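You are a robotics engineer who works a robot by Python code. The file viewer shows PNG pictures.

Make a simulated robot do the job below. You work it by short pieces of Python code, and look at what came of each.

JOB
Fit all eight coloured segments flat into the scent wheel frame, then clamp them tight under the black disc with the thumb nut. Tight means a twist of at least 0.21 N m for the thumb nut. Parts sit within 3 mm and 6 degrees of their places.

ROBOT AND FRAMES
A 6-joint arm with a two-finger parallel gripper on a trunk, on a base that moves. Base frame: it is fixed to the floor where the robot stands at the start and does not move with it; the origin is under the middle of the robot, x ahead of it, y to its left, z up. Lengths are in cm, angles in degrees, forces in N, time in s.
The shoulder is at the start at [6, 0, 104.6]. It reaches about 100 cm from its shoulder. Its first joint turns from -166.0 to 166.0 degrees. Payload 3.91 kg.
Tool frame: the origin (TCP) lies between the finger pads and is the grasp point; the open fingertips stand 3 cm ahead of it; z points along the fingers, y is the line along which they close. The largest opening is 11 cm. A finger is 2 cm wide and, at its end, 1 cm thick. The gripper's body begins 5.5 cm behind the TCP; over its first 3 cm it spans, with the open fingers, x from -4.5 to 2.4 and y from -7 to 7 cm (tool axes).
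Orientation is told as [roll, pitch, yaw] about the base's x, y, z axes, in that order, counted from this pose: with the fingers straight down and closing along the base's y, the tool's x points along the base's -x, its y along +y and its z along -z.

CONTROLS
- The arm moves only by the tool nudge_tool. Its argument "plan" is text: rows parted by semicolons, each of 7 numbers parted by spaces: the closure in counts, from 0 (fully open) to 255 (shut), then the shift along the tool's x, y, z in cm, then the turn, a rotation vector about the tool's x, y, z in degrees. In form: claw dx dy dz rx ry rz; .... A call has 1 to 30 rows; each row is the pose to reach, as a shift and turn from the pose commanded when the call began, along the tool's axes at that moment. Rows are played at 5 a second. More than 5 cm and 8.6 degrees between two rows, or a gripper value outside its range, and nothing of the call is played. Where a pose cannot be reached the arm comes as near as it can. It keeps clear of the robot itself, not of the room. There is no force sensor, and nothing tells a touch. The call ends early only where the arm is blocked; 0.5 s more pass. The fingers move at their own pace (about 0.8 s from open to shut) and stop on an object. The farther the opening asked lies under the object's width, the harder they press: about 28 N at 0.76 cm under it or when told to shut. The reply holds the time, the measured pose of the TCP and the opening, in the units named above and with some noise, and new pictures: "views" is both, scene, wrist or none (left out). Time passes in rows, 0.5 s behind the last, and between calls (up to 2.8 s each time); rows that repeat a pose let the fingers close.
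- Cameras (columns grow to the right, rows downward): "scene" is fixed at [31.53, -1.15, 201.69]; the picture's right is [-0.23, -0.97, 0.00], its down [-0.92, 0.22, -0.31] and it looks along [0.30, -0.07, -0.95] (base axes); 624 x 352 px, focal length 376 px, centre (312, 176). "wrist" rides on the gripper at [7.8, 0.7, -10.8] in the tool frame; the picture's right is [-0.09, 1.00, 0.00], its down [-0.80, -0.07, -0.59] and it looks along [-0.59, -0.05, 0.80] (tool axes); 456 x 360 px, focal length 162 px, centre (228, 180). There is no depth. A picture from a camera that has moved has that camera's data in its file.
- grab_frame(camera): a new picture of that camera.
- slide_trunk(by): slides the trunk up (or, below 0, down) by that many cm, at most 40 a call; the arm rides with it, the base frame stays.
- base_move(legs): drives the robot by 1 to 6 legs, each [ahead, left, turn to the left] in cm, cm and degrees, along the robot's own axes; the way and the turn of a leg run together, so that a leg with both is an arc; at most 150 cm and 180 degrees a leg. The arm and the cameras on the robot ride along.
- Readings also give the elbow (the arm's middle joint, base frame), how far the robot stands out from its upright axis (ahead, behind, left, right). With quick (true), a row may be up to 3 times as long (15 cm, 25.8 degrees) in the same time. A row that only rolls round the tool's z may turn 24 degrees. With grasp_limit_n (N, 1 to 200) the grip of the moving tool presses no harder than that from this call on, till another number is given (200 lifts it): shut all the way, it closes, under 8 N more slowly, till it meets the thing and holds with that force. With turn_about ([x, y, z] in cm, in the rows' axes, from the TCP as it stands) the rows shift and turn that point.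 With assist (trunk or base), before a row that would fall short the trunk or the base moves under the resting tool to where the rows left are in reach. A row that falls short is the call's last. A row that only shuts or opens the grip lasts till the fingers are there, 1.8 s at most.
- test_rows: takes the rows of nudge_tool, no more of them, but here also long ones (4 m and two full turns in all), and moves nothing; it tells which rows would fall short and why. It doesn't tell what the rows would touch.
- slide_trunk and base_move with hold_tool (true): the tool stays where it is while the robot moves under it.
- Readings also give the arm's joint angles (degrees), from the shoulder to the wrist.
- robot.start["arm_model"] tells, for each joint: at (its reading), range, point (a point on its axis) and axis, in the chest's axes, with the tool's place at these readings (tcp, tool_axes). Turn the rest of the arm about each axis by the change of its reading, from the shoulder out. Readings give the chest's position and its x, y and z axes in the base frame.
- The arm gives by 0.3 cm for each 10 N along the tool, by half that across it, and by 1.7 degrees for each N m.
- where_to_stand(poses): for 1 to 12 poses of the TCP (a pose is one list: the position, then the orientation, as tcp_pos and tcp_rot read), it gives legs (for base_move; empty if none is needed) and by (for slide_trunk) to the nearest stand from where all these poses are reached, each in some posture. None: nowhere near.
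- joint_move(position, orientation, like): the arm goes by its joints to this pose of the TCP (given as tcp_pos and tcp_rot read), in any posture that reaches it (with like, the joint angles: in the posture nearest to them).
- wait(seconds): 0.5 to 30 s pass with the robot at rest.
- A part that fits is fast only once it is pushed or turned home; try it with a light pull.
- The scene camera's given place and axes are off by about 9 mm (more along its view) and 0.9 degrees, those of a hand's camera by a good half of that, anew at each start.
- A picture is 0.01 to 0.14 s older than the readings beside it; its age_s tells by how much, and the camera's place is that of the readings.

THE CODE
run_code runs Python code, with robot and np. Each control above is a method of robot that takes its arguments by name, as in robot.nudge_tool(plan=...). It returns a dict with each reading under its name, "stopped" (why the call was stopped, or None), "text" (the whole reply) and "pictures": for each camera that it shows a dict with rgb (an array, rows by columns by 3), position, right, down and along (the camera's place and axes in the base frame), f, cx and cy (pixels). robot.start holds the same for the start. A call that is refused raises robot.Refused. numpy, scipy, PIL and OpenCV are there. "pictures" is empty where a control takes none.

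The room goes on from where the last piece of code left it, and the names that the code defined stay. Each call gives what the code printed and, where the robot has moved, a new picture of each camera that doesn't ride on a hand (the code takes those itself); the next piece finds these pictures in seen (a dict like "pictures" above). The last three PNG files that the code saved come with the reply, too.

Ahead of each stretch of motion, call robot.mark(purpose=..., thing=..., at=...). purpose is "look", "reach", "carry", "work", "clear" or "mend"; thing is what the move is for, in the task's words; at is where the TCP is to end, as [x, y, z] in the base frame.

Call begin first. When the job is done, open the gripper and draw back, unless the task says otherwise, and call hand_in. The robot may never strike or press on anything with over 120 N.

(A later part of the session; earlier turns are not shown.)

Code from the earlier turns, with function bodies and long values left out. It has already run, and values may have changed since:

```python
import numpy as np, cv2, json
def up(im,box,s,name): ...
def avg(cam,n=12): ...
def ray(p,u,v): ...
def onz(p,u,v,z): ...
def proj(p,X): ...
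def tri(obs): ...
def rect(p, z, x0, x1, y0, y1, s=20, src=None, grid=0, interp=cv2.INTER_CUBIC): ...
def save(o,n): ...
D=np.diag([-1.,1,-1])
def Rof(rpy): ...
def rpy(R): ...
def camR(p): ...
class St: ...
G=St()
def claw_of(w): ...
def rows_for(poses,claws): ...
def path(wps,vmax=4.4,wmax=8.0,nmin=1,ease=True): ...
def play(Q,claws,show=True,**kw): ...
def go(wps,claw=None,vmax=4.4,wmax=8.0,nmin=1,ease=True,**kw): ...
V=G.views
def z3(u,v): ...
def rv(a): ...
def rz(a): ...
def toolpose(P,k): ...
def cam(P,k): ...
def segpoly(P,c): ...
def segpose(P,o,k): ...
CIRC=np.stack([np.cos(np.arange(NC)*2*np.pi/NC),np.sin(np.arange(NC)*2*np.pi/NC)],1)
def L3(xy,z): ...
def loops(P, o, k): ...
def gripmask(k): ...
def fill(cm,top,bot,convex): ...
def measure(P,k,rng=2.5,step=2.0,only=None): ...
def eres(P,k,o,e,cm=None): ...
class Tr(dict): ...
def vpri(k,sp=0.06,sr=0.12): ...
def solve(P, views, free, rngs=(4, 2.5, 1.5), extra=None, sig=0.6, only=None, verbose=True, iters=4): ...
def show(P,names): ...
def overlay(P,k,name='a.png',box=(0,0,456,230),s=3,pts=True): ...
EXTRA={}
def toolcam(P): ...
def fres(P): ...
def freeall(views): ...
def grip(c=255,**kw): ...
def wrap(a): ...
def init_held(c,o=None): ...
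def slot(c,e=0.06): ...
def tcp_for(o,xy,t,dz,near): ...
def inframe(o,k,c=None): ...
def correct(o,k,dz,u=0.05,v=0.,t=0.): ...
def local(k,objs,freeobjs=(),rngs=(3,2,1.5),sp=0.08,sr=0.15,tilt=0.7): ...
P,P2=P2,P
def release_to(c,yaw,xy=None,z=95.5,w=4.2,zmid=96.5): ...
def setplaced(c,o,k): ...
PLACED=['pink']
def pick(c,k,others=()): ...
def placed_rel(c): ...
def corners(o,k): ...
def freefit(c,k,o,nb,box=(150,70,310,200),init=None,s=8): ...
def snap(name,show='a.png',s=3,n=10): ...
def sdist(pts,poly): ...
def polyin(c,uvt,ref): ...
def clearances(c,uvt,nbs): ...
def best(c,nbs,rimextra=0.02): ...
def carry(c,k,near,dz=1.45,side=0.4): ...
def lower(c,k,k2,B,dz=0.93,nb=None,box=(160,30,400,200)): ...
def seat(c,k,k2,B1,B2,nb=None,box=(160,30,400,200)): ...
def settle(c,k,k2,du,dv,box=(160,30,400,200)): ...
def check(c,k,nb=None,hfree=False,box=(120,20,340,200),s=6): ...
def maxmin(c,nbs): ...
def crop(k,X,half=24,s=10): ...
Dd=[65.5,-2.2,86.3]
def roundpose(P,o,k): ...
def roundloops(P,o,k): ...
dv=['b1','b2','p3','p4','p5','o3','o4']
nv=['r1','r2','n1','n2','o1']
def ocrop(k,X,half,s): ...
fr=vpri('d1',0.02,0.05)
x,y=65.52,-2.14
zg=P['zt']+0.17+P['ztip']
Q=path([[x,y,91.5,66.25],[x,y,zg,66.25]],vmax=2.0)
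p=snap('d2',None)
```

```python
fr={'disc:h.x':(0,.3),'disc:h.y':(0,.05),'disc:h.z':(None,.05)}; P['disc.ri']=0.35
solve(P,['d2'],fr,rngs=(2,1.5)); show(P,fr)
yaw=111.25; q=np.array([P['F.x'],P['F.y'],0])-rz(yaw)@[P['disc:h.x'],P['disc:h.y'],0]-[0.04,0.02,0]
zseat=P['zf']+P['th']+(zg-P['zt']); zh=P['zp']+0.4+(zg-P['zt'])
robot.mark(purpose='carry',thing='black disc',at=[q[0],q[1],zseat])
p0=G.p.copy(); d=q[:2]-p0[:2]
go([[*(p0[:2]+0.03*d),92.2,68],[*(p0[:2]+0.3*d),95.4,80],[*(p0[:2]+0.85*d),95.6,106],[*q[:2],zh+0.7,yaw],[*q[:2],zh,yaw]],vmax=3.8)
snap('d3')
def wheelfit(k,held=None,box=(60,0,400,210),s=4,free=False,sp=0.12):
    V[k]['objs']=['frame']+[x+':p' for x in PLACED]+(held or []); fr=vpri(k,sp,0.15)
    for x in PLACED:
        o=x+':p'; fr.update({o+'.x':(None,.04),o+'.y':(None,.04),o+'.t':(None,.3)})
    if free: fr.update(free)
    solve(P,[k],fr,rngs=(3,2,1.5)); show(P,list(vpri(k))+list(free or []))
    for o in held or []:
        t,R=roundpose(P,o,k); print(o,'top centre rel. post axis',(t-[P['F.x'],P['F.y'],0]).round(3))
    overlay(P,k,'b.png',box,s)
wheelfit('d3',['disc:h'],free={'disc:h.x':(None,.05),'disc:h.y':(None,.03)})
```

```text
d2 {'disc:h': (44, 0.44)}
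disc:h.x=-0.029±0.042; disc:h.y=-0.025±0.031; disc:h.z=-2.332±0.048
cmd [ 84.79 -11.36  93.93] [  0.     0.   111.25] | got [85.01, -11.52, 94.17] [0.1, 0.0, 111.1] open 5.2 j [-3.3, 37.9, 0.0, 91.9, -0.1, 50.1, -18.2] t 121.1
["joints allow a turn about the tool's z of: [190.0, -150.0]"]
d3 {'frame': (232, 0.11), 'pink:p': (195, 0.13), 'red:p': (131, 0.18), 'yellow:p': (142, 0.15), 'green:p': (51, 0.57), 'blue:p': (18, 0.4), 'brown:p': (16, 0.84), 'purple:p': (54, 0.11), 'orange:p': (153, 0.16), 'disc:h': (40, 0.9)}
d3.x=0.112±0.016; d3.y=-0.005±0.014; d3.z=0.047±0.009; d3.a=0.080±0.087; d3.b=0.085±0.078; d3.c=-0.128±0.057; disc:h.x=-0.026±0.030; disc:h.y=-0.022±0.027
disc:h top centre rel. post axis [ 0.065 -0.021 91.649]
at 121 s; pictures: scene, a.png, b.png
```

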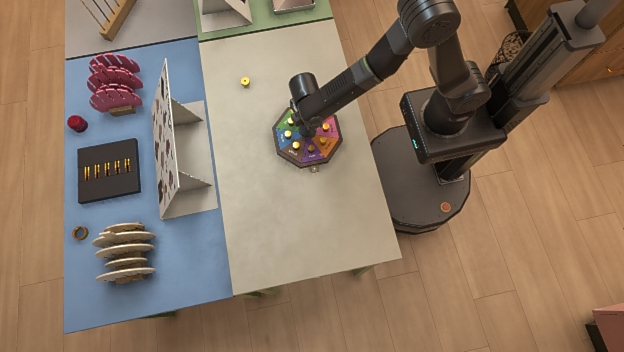

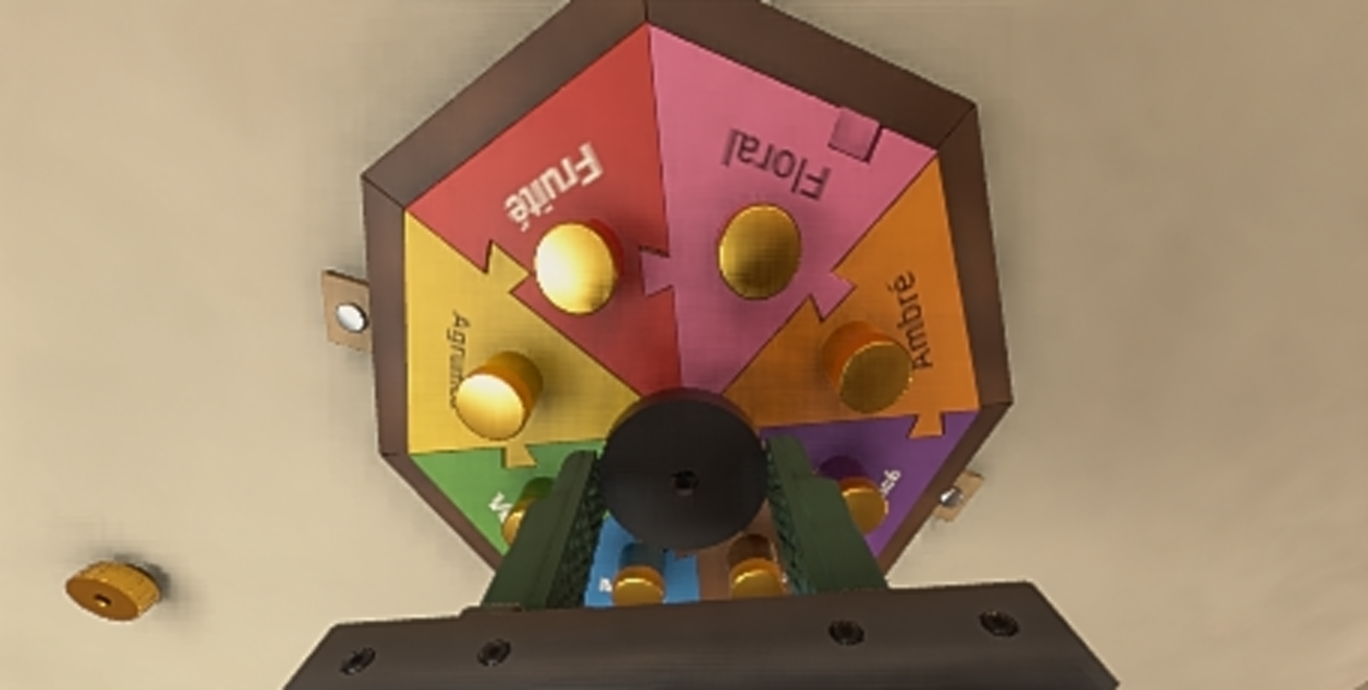

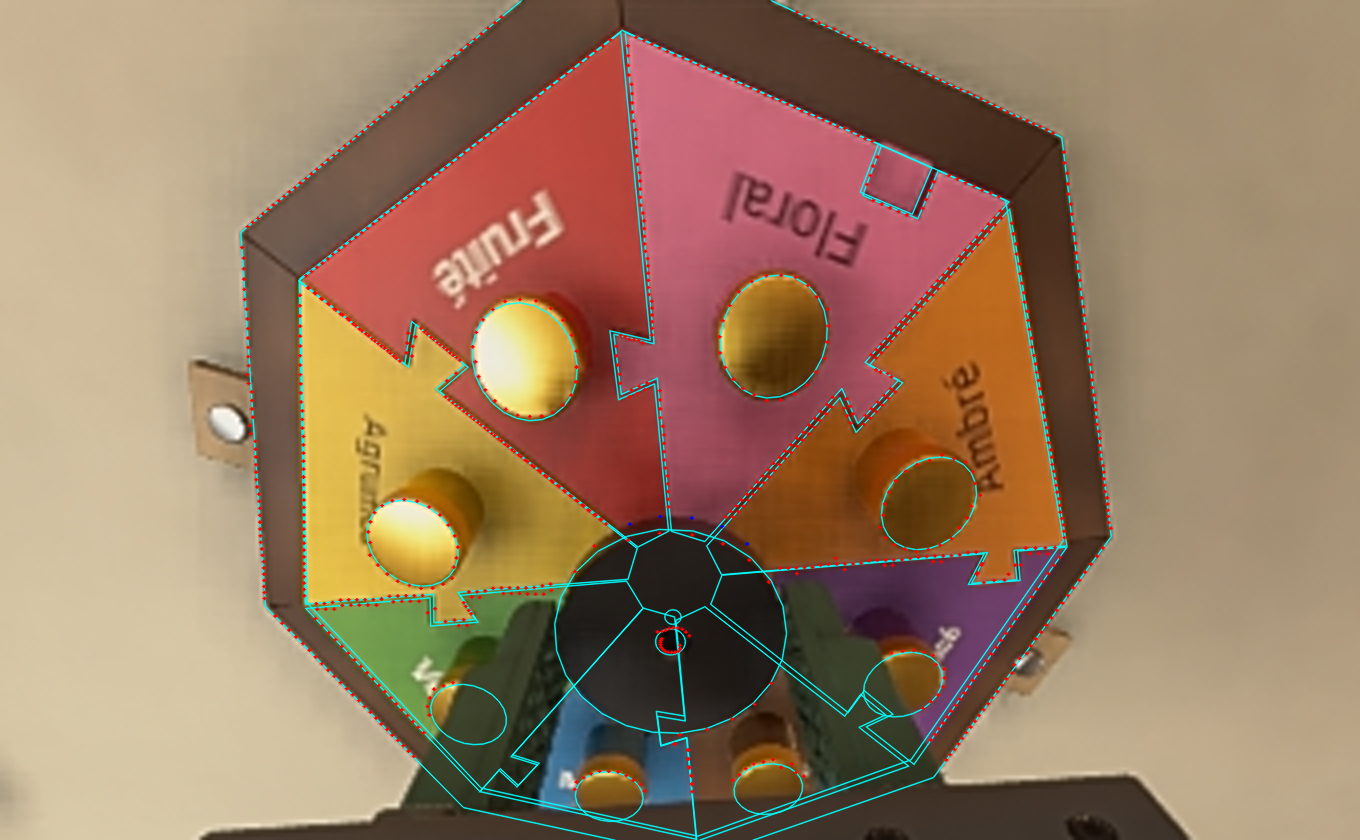

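```python
p0=G.p.copy()
play(np.array([[p0[0]-0.03,p0[1],p0[2]-dz,0,0,yaw] for dz in (0.3,0.65,1.05)]),[255]*3)
snap('d4',None)
for a in 'xyzabc': P['d4.'+a]=P['d3.'+a]
wheelfit('d4',['disc:h'],box=(160,90,300,210),s=8,free={'disc:h.x':(None,.05),'disc:h.y':(None,.03)})
up(V['d4']['rgb'],(160,90,300,210),8,'a.png')
```

```text
cmd [ 84.76 -11.36  92.88] [  0.     0.   111.25] | got [84.93, -11.37, 93.06] [0.0, 0.0, 111.0] open 5.2 j [-3.4, 39.0, 0.0, 92.3, -0.1, 48.6, -18.0] t 122.1
["joints allow a turn about the tool's z of: [190.0, -150.0]"]
d4 {'frame': (258, 0.11), 'pink:p': (208, 0.11), 'red:p': (139, 0.19), 'yellow:p': (143, 0.16), 'green:p': (46, 0.16), 'blue:p': (3, 0.2), 'brown:p': (5, 0.25), 'purple:p': (53, 0.16), 'orange:p': (158, 0.17), 'disc:h': (38, 0.73)}
d4.x=0.042±0.014; d4.y=0.002±0.012; d4.z=0.063±0.008; d4.a=0.071±0.080; d4.b=0.059±0.073; d4.c=-0.177±0.054; disc:h.x=-0.025±0.030; disc:h.y=-0.022±0.026
disc:h top centre rel. post axis [-0.035 -0.012 90.616]
at 122 s; pictures: scene, b.png, a.png
```

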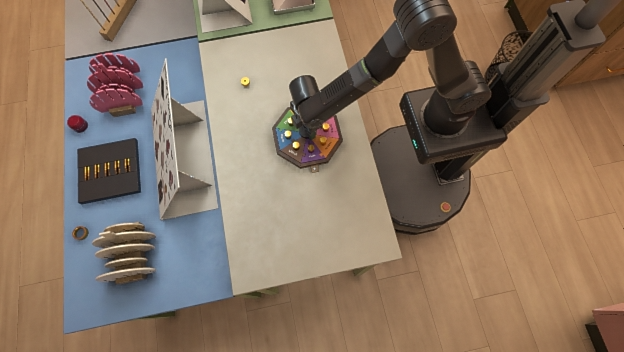

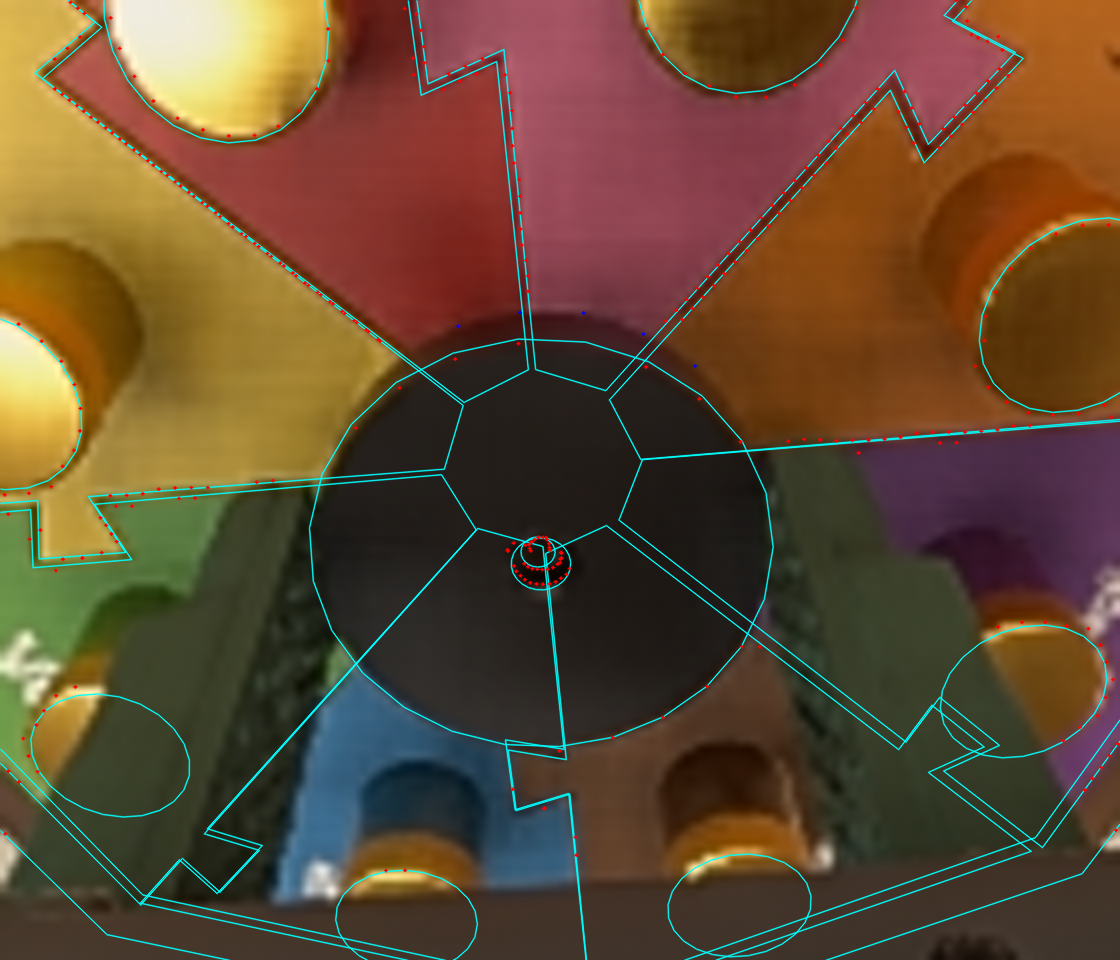

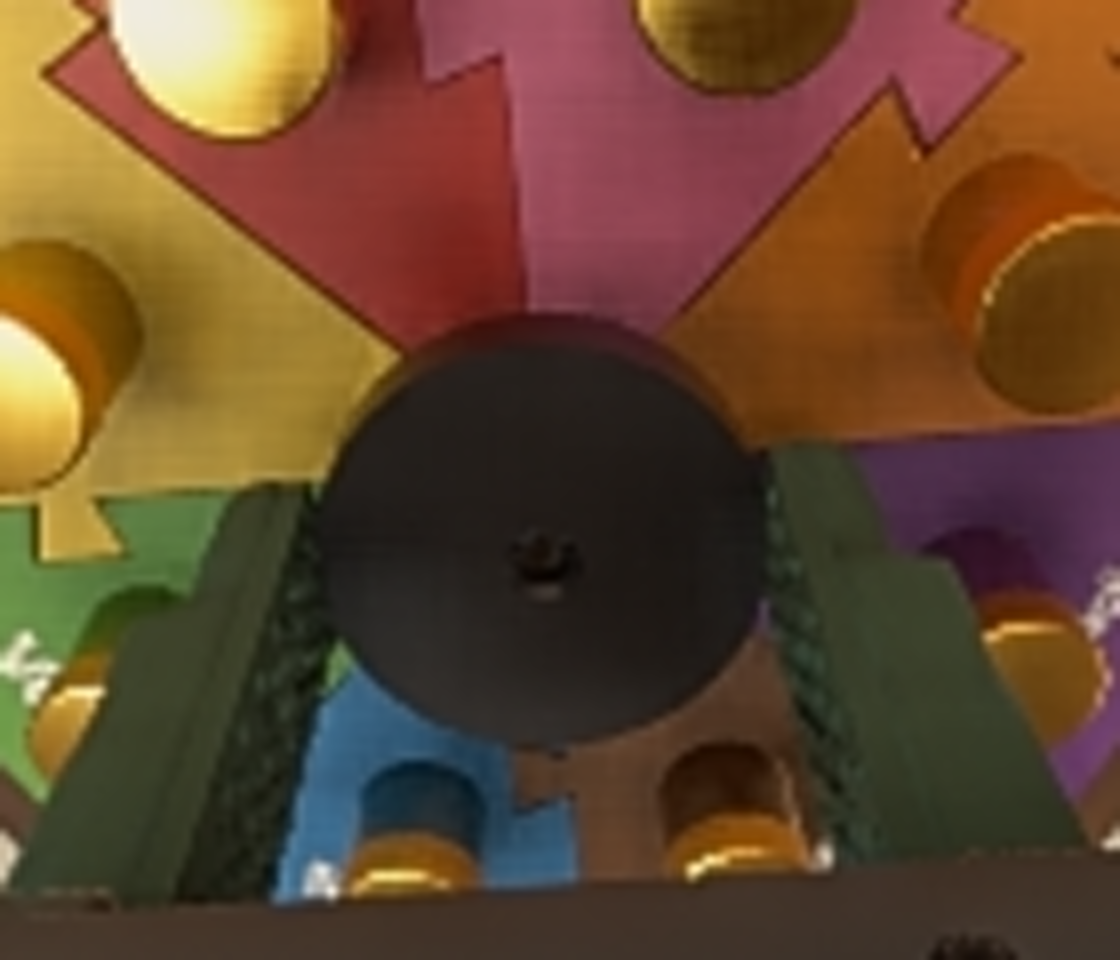

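```python
p0=G.p.copy(); zt_=zseat-0.13
play(np.array([[p0[0]+0.02,p0[1],p0[2]+(zt_-p0[2])*f,0,0,yaw] for f in (0.3,0.62,0.87,1.0)]),[255]*4)
snap('d5',None)
for a in 'xyzabc': P['d5.'+a]=P['d4.'+a]
wheelfit('d5',['disc:h'],box=(160,90,300,210),s=8,free={'disc:h.x':(None,.05),'disc:h.y':(None,.03)})
print('expected disc top',P['zf']+P['th']+0.88)
up(V['d5']['rgb'],(160,90,300,210),8,'a.png')
```

```text
cmd [ 84.78 -11.36  90.99] [  0.     0.   111.25] | got [84.92, -11.42, 91.46] [0.0, 0.1, 111.0] open 5.16 j [-3.4, 40.9, 0.0, 92.6, -0.1, 46.5, -18.0] t 123.1
["joints allow a turn about the tool's z of: [190.0, -150.0]"]
d5 {'frame': (258, 0.11), 'pink:p': (211, 0.11), 'red:p': (147, 0.2), 'yellow:p': (150, 0.15), 'green:p': (49, 0.19), 'blue:p': (1, 0.2), 'brown:p': (8, 0.24), 'purple:p': (58, 0.22), 'orange:p': (162, 0.13), 'disc:h': (22, 0.29)}
d5.x=0.021±0.011; d5.y=0.033±0.009; d5.z=0.301±0.007; d5.a=0.030±0.072; d5.b=-0.014±0.065; d5.c=-0.129±0.049; disc:h.x=-0.028±0.032; disc:h.y=-0.019±0.025
disc:h top centre rel. post axis [-0.035  0.013 88.962]
expected disc top 88.79007347457721
at 123 s; pictures: scene, b.png, a.png
```

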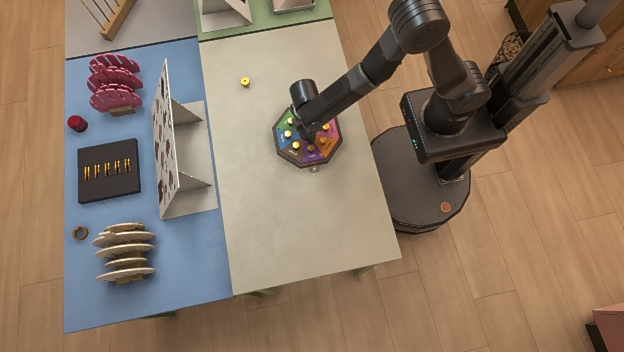

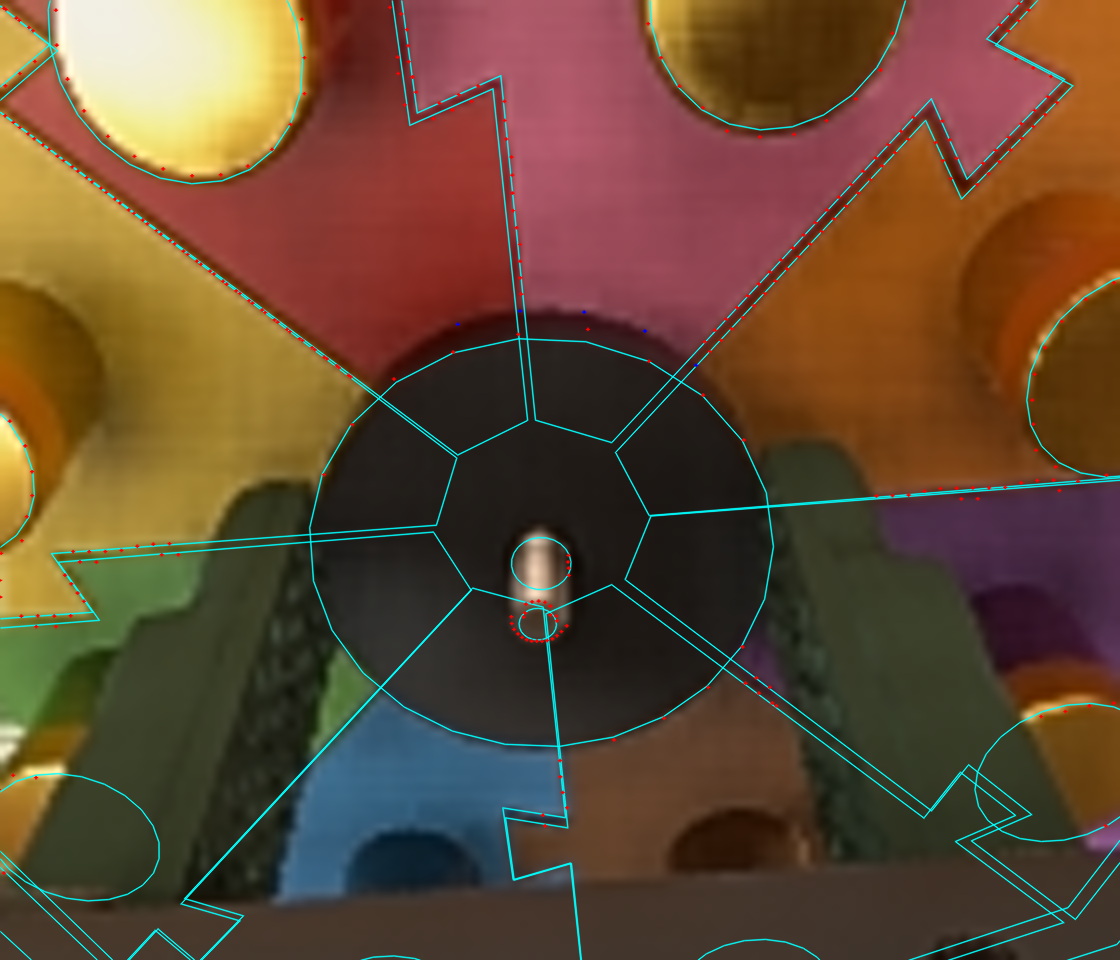

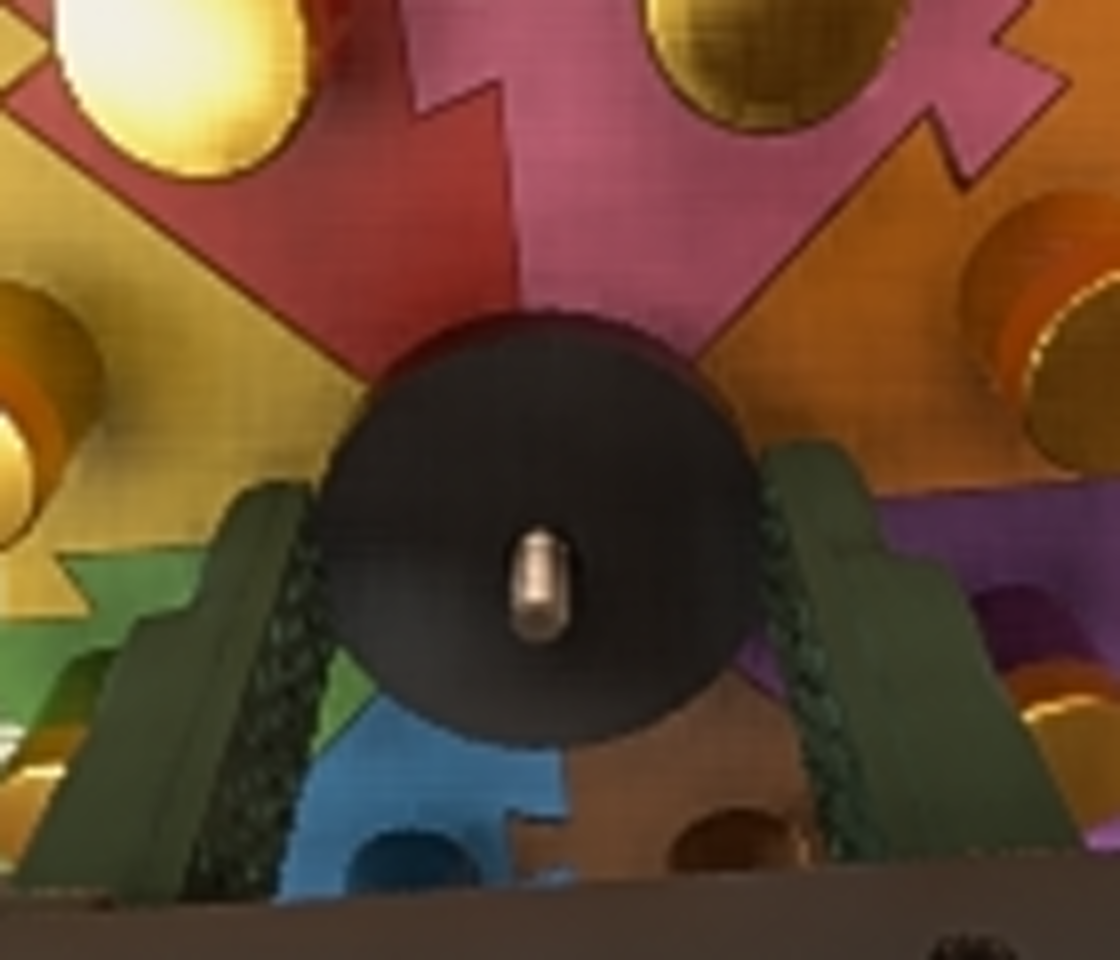

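```python
robot.mark(purpose='clear',thing='black disc',at=[G.p[0],G.p[1],95])
grip(claw_of(6.3),show=False)
x,y=P['nut:t.x'],P['nut:t.y']; p0=G.p.copy(); d=np.array([x,y])-p0[:2]; y0=G.rpy[2]; y1=175
robot.mark(purpose='reach',thing='thumb nut',at=[x,y,93.5])
Q=path([[p0[0],p0[1],94.2,y0],[*(p0[:2]+0.12*d),96,y0+0.12*(y1-y0)],[*(p0[:2]+0.55*d),96,y0+0.55*(y1-y0)],[x,y,93.3,y1]])
play(Q,[claw_of(6.3) if i<3 else claw_of(5) for i in range(len(Q))])
snap('t1')
V['t1']['objs']=['nut:t']
fr=vpri('t1',0.02,0.05); fr.update({'nut:t.x':(None,.3),'nut:t.y':(None,.3),'nut.r':(None,.03),'nut.ri':(None,.05)})
solve(P,['t1'],fr,rngs=(3,2,1.5)); show(P,fr)
overlay(P,'t1','b.png',(190,110,270,180),12)
```

```text
["joints allow a turn about the tool's z of: [190.0, -150.0]"]
cmd [109.96   5.4   93.3 ] [  0.   0. 175.] | got [110.0, 5.31, 93.33] [-0.1, -0.1, 174.8] open 5.03 j [18.7, 63.7, 0.0, 41.1, 0.1, 75.0, -104.0] t 127.2
["joints allow a turn about the tool's z of: [270.0, -60.0]"]
t1 {'nut:t': (55, 0.15)}
t1.x=-0.000±0.020; t1.y=0.000±0.020; t1.z=0.000±0.020; t1.a=0.000±0.050; t1.b=0.000±0.050; t1.c=-0.000±0.050; nut:t.x=110.014±0.036; nut:t.y=5.336±0.037; nut.r=1.507±0.021; nut.ri=0.325±0.026
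at 127 s; pictures: scene, a.png, b.png
```

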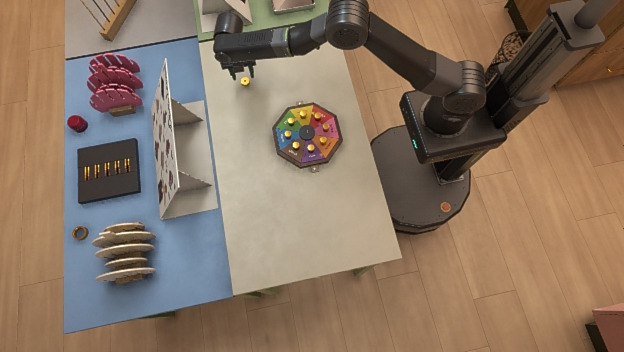

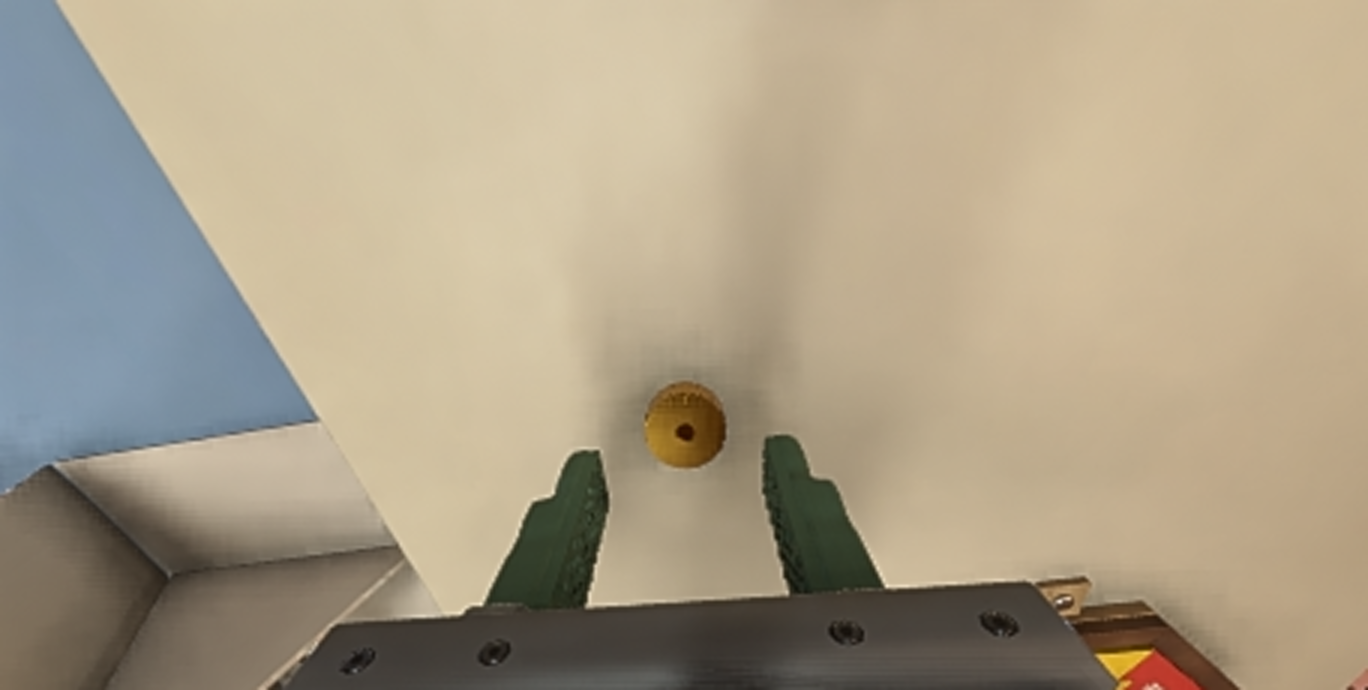

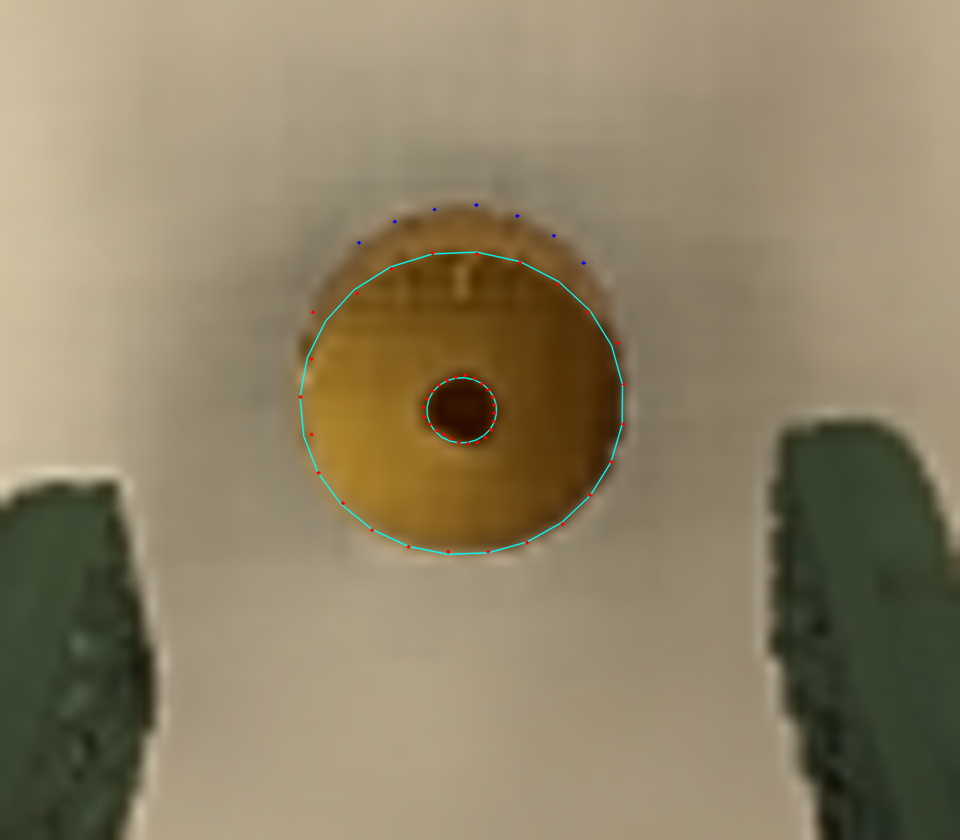

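```python
x,y=P['nut:t.x']-0.02,P['nut:t.y']; zgn=P['zt']+0.3+P['ztip']
robot.mark(purpose='reach',thing='thumb nut',at=[x,y,zgn])
Q=path([[x,y,91.5,175],[x,y,zgn,175]],vmax=2.0)
play(np.vstack([Q,Q[-1]]),[claw_of(4.6)]*len(Q)+[255])
p=snap('t2',None)
P.update({'nut:h.x':0.,'nut:h.y':0.,'nut:h.z':P['nut:t.z']-zgn,'nut:h.a':0.,'nut:h.b':0.})
V['t2']['objs']=['nut:h']
fr={'nut:h.x':(0,.3),'nut:h.y':(0,.1),'nut:h.z':(None,.06)}
solve(P,['t2'],fr,rngs=(3,2,1.5)); show(P,fr)
overlay(P,'t2','b.png',(185,125,275,200),12)
```

```text
cmd [109.99   5.34  89.15] [  0.   0. 175.] | got [110.06, 5.37, 89.21] [0.3, 0.2, 174.8] open 2.87 j [18.7, 66.7, 0.0, 42.0, -0.3, 71.4, -103.9] t 129.2
["joints allow a turn about the tool's z of: [270.0, -60.0]"]
t2 {'nut:h': (47, 0.24)}
nut:h.x=0.023±0.044; nut:h.y=0.008±0.040; nut:h.z=-1.786±0.058
at 129 s; pictures: scene, b.png
```

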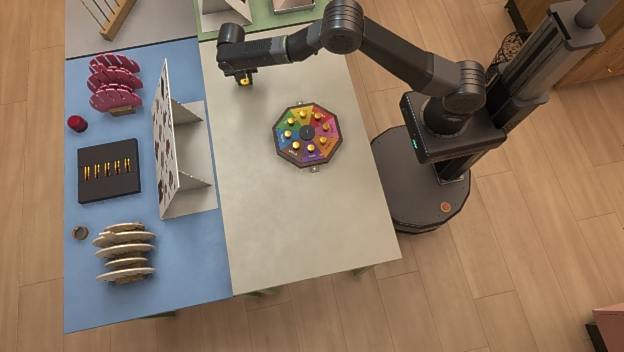

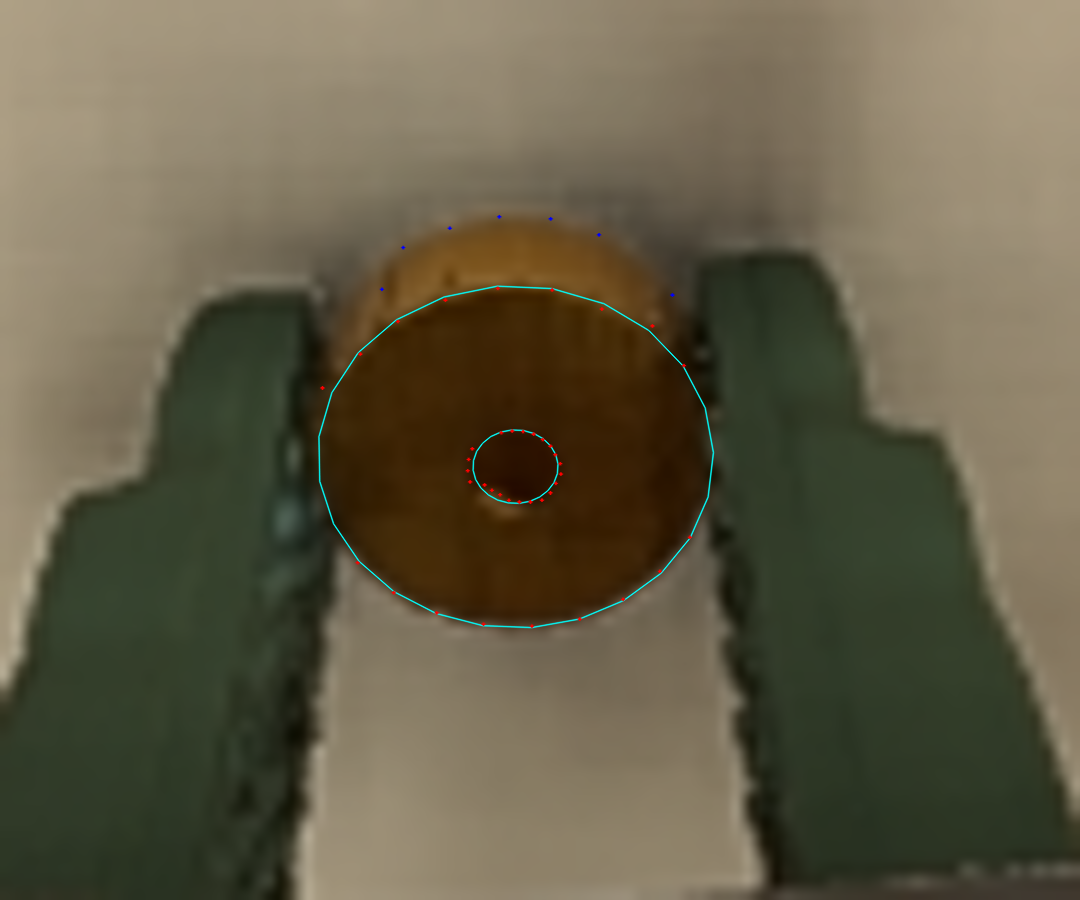

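```python
yaw=255.; q=np.array([P['F.x'],P['F.y'],0])-rz(yaw)@[P['nut:h.x'],P['nut:h.y'],0]-[0.02,0.02,0]
NB=zgn-P['zt']; zh=P['zp']+0.35+NB
robot.mark(purpose='carry',thing='thumb nut',at=[q[0],q[1],P['zp']+NB-0.3])
p0=G.p.copy(); d=q[:2]-p0[:2]
go([[*(p0[:2]+0.03*d),92.2,178],[*(p0[:2]+0.3*d),95.6,199],[*(p0[:2]+0.87*d),95.8,245],[*q[:2],zh+0.7,yaw],[*q[:2],zh,yaw]],vmax=3.8)
snap('t3')
P.update({'disc:p.x':P['F.x'],'disc:p.y':P['F.y'],'disc:p.z':88.8})
wheelfit('t3',['nut:h','disc:p'],free={'disc:p.x':(None,.05),'disc:p.y':(None,.05),'disc:p.z':(None,.2)})
```

```text
cmd [ 84.84 -11.35  94.01] [  0.   0. 255.] | got [84.98, -11.39, 94.28] [0.2, -0.1, -105.3] open 2.87 j [-3.4, 37.8, 0.0, 91.8, -0.2, 50.4, -161.7] t 132.6
["joints allow a turn about the tool's z of: [330.0, -10.0]"]
t3 {'frame': (243, 0.14), 'pink:p': (15, 0.45), 'red:p': (83, 0.21), 'yellow:p': (137, 0.11), 'green:p': (124, 0.12), 'blue:p': (178, 0.29), 'brown:p': (107, 0.27), 'purple:p': (97, 0.19), 'orange:p': (24, 0.12), 'nut:h': (41, 0.24), 'disc:p': (12, 0.34)}
t3.x=-0.015±0.016; t3.y=0.021±0.014; t3.z=0.086±0.009; t3.a=-0.391±0.084; t3.b=-0.128±0.076; t3.c=-0.049±0.057; disc:p.x=84.849±0.041; disc:p.y=-11.356±0.043; disc:p.z=88.802±0.162
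nut:h top centre rel. post axis [-0.031 -0.011 92.315]
disc:p top centre rel. post axis [-0.01   0.003 88.802]
at 133 s; pictures: scene, a.png, b.png
```

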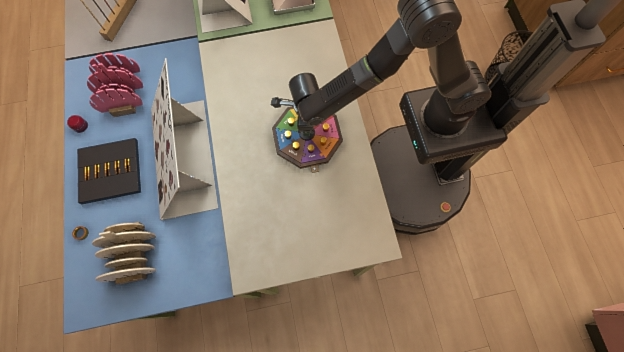

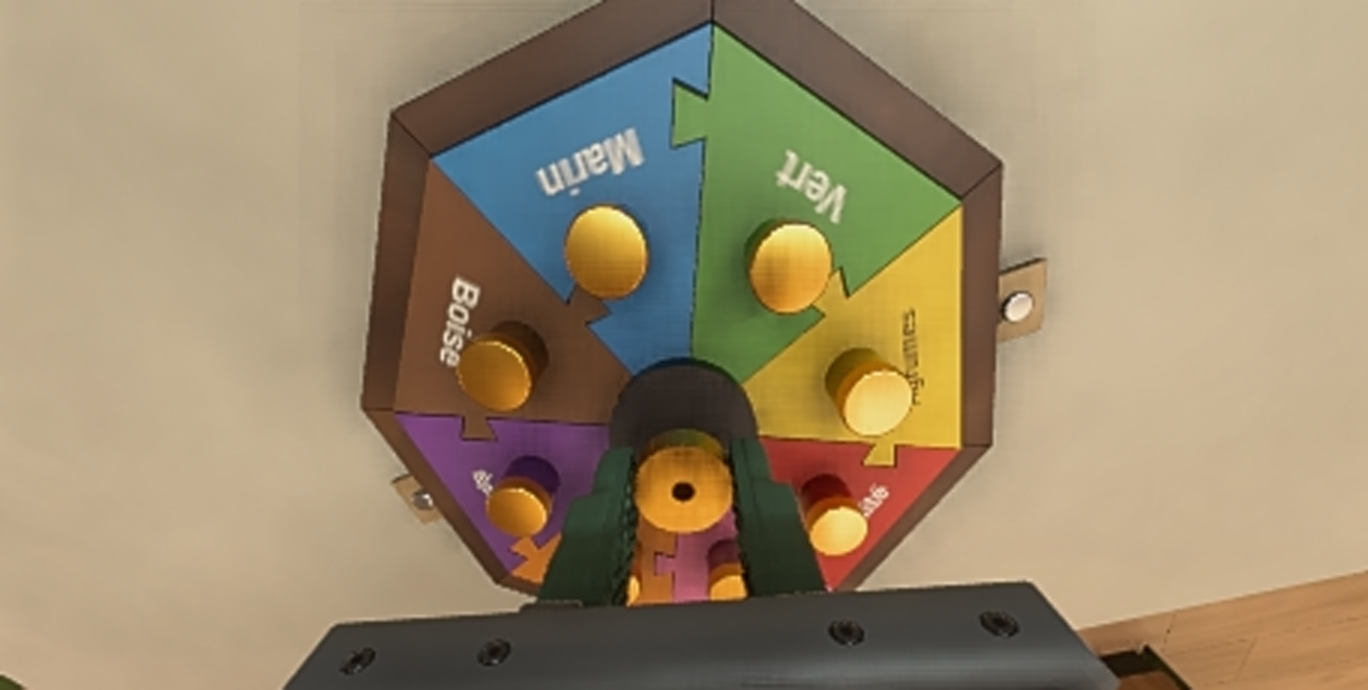

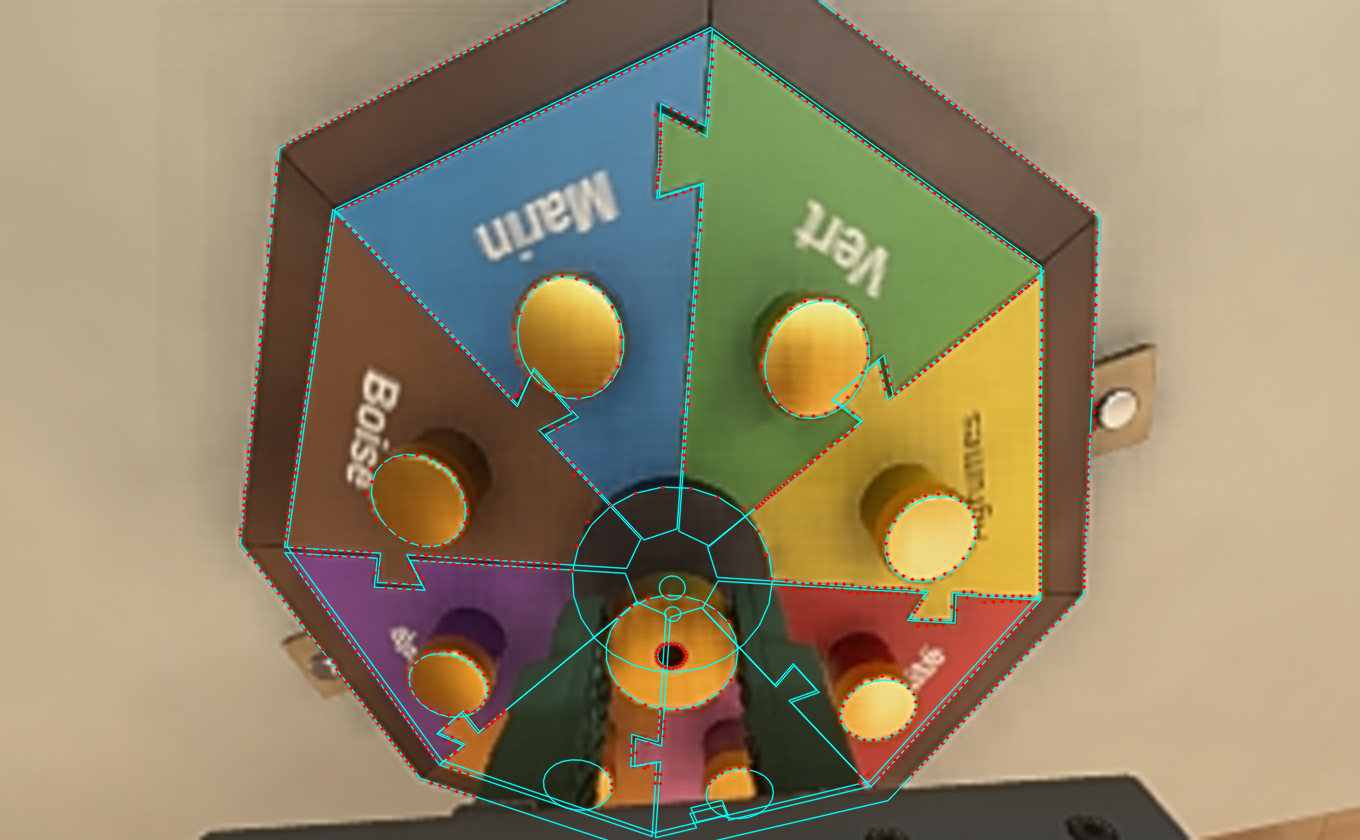

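```python
p0=G.p.copy()
play(np.array([[p0[0],p0[1],p0[2]-dz,0,0,yaw] for dz in (0.3,0.6,0.85)]),[255]*3)
def nutfit(k,prev,box=(170,100,290,205)):
    snap(k,None)
    for a in 'xyzabc': P[k+'.'+a]=P[prev+'.'+a]
    wheelfit(k,['nut:h','disc:p'],box=box,s=9,sp=0.25,free={'nut:h.x':(None,.03),'nut:h.y':(None,.03),'nut:h.z':(None,.05)})
nutfit('t4','t3')
```

```text
cmd [ 84.84 -11.35  93.16] [  0.   0. 255.] | got [85.05, -11.41, 93.35] [0.2, -0.1, -105.3] open 2.87 j [-3.4, 38.8, 0.0, 92.1, -0.2, 49.2, -161.7] t 133.5
["joints allow a turn about the tool's z of: [330.0, -10.0]"]
t4 {'frame': (240, 0.12), 'pink:p': (8, 0.35), 'red:p': (78, 0.27), 'yellow:p': (139, 0.13), 'green:p': (131, 0.14), 'blue:p': (186, 0.31), 'brown:p': (113, 0.27), 'purple:p': (98, 0.19), 'orange:p': (20, 0.21), 'nut:h': (42, 0.19), 'disc:p': (11, 0.24)}
t4.x=-0.002±0.014; t4.y=0.026±0.013; t4.z=0.019±0.008; t4.a=-0.396±0.081; t4.b=-0.115±0.074; t4.c=-0.074±0.055; nut:h.x=0.024±0.024; nut:h.y=0.002±0.021; nut:h.z=-1.777±0.040
nut:h top centre rel. post axis [-0.024 -0.007 91.407]
disc:p top centre rel. post axis [-0.01   0.003 88.802]
at 134 s; pictures: scene, b.png
```

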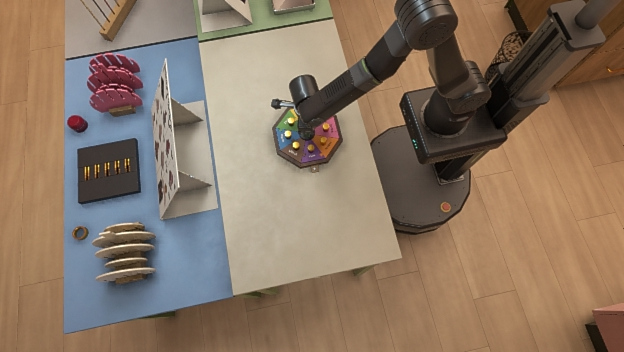

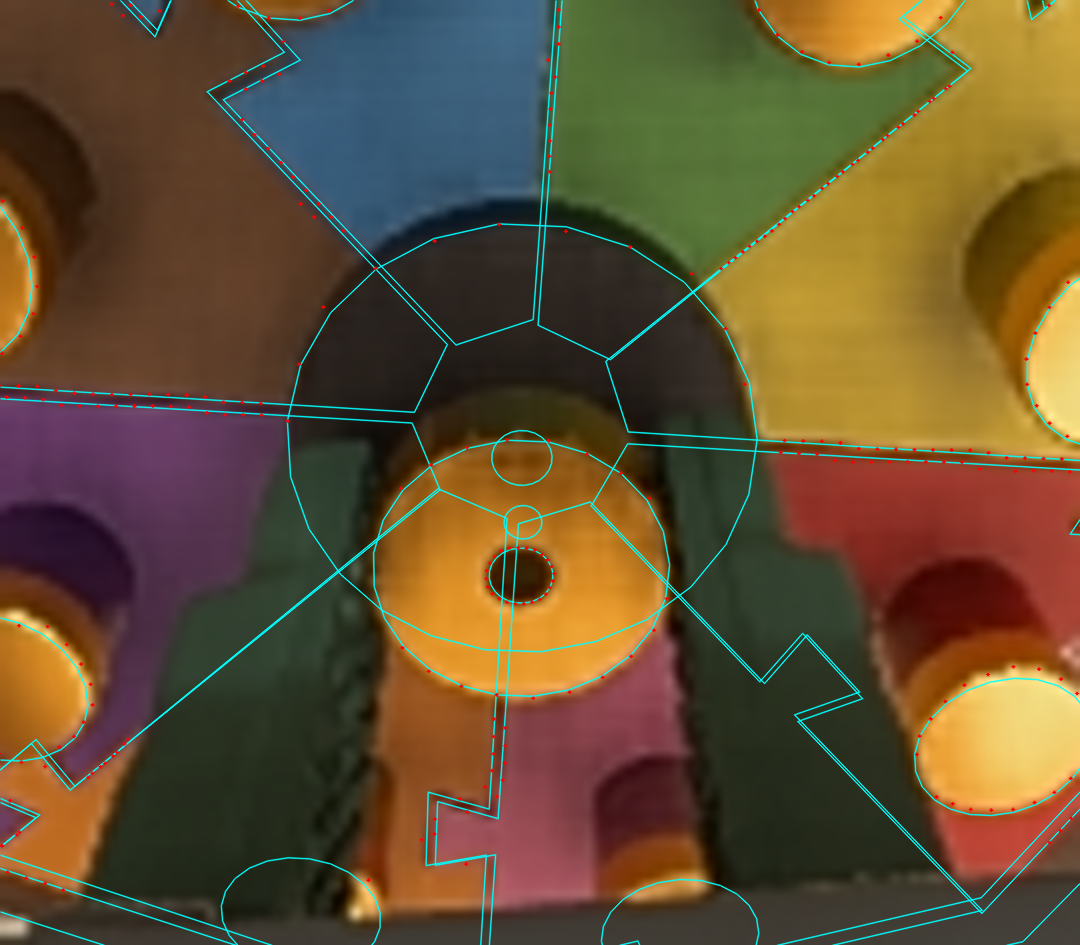

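```python
p0=G.p.copy()
play(np.array([[p0[0],p0[1],p0[2]-dz,0,0,yaw] for dz in (0.25,0.5)]),[255]*2)
nutfit('t5','t4')
```

```text
cmd [ 84.84 -11.35  92.66] [  0.   0. 255.] | got [84.95, -11.42, 92.95] [0.2, -0.3, -105.1] open 2.87 j [-3.4, 39.3, 0.0, 92.1, -0.2, 48.9, -161.7] t 134.2
["joints allow a turn about the tool's z of: [330.0, -10.0]"]
t5 {'frame': (242, 0.14), 'pink:p': (9, 0.41), 'red:p': (75, 0.22), 'yellow:p': (141, 0.19), 'green:p': (134, 0.11), 'blue:p': (191, 0.31), 'brown:p': (117, 0.32), 'purple:p': (97, 0.23), 'orange:p': (22, 0.25), 'nut:h': (43, 0.18), 'disc:p': (10, 0.54)}
t5.x=0.016±0.014; t5.y=-0.017±0.012; t5.z=0.099±0.008; t5.a=-0.520±0.079; t5.b=-0.123±0.072; t5.c=-0.131±0.053; nut:h.x=0.026±0.024; nut:h.y=0.000±0.021; nut:h.z=-1.769±0.040
nut:h top centre rel. post axis [-0.009 -0.054 90.994]
disc:p top centre rel. post axis [-0.01   0.003 88.802]
at 134 s; pictures: scene, b.png
```

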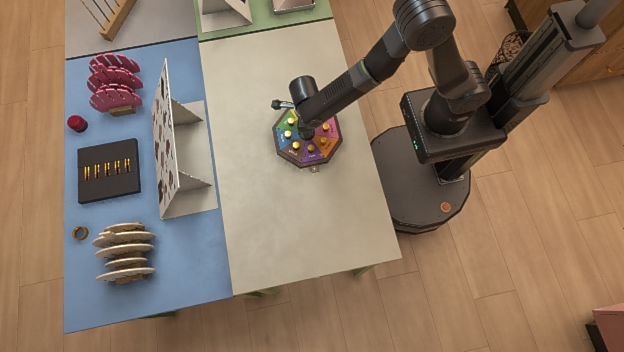

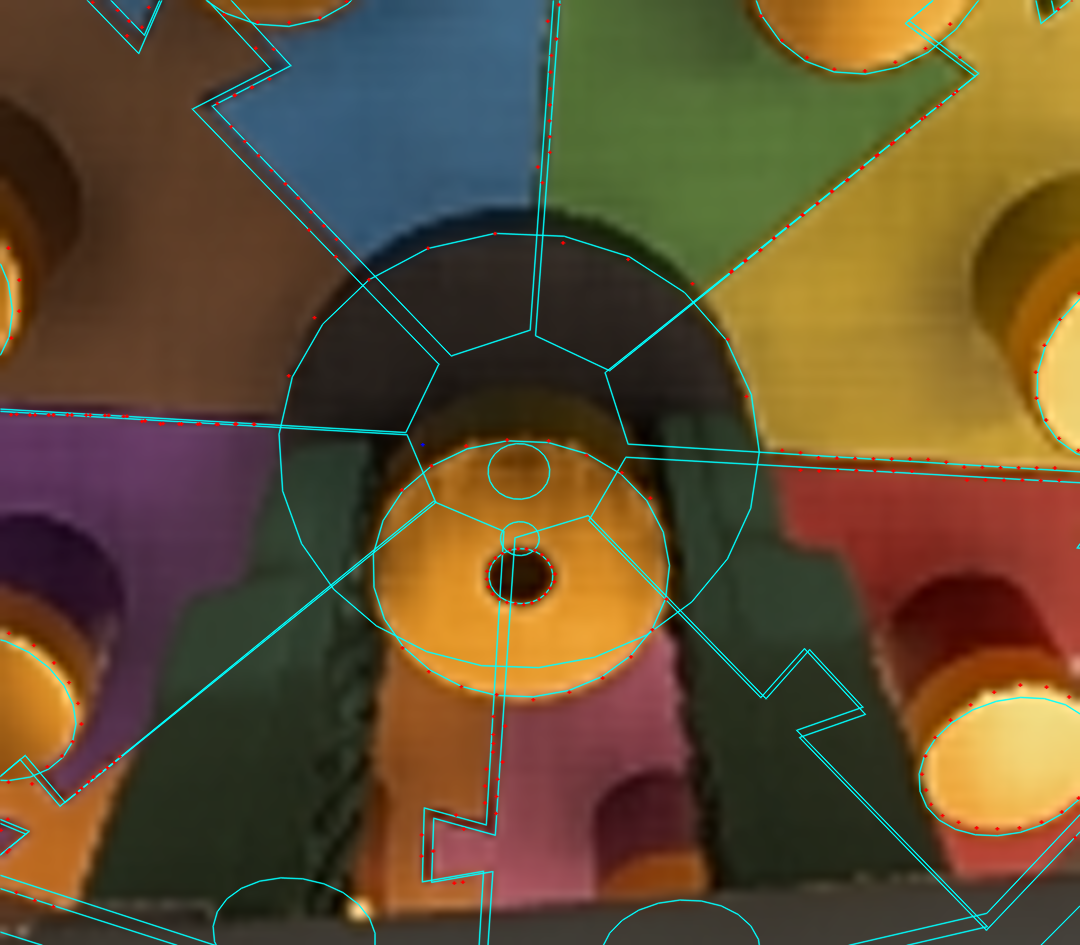

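```python
p0=G.p.copy()
robot.mark(purpose='work',thing='thumb nut',at=[p0[0],p0[1],p0[2]-0.25])
play(np.array([[p0[0],p0[1]+0.01,p0[2]-0.25,0,0,yaw]]),[255])
nutfit('t6','t5')
```

```text
cmd [ 84.84 -11.34  92.41] [  0.   0. 255.] | got [84.95, -11.42, 92.95] [0.2, -0.2, -105.1] open 2.87 j [-3.4, 39.4, 0.0, 92.1, -0.3, 48.8, -161.7] t 134.6
["joints allow a turn about the tool's z of: [330.0, -10.0]"]
t6 {'frame': (239, 0.13), 'pink:p': (9, 0.28), 'red:p': (72, 0.23), 'yellow:p': (141, 0.18), 'green:p': (134, 0.14), 'blue:p': (192, 0.33), 'brown:p': (120, 0.29), 'purple:p': (97, 0.22), 'orange:p': (23, 0.24), 'nut:h': (42, 0.16), 'disc:p': (10, 0.37)}
t6.x=0.014±0.014; t6.y=-0.032±0.012; t6.z=0.350±0.008; t6.a=-0.449±0.079; t6.b=-0.165±0.072; t6.c=-0.096±0.053; nut:h.x=0.026±0.024; nut:h.y=-0.001±0.021; nut:h.z=-1.764±0.040
nut:h top centre rel. post axis [-0.01  -0.057 91.001]
disc:p top centre rel. post axis [-0.01   0.003 88.802]
at 135 s; pictures: scene, b.png
```

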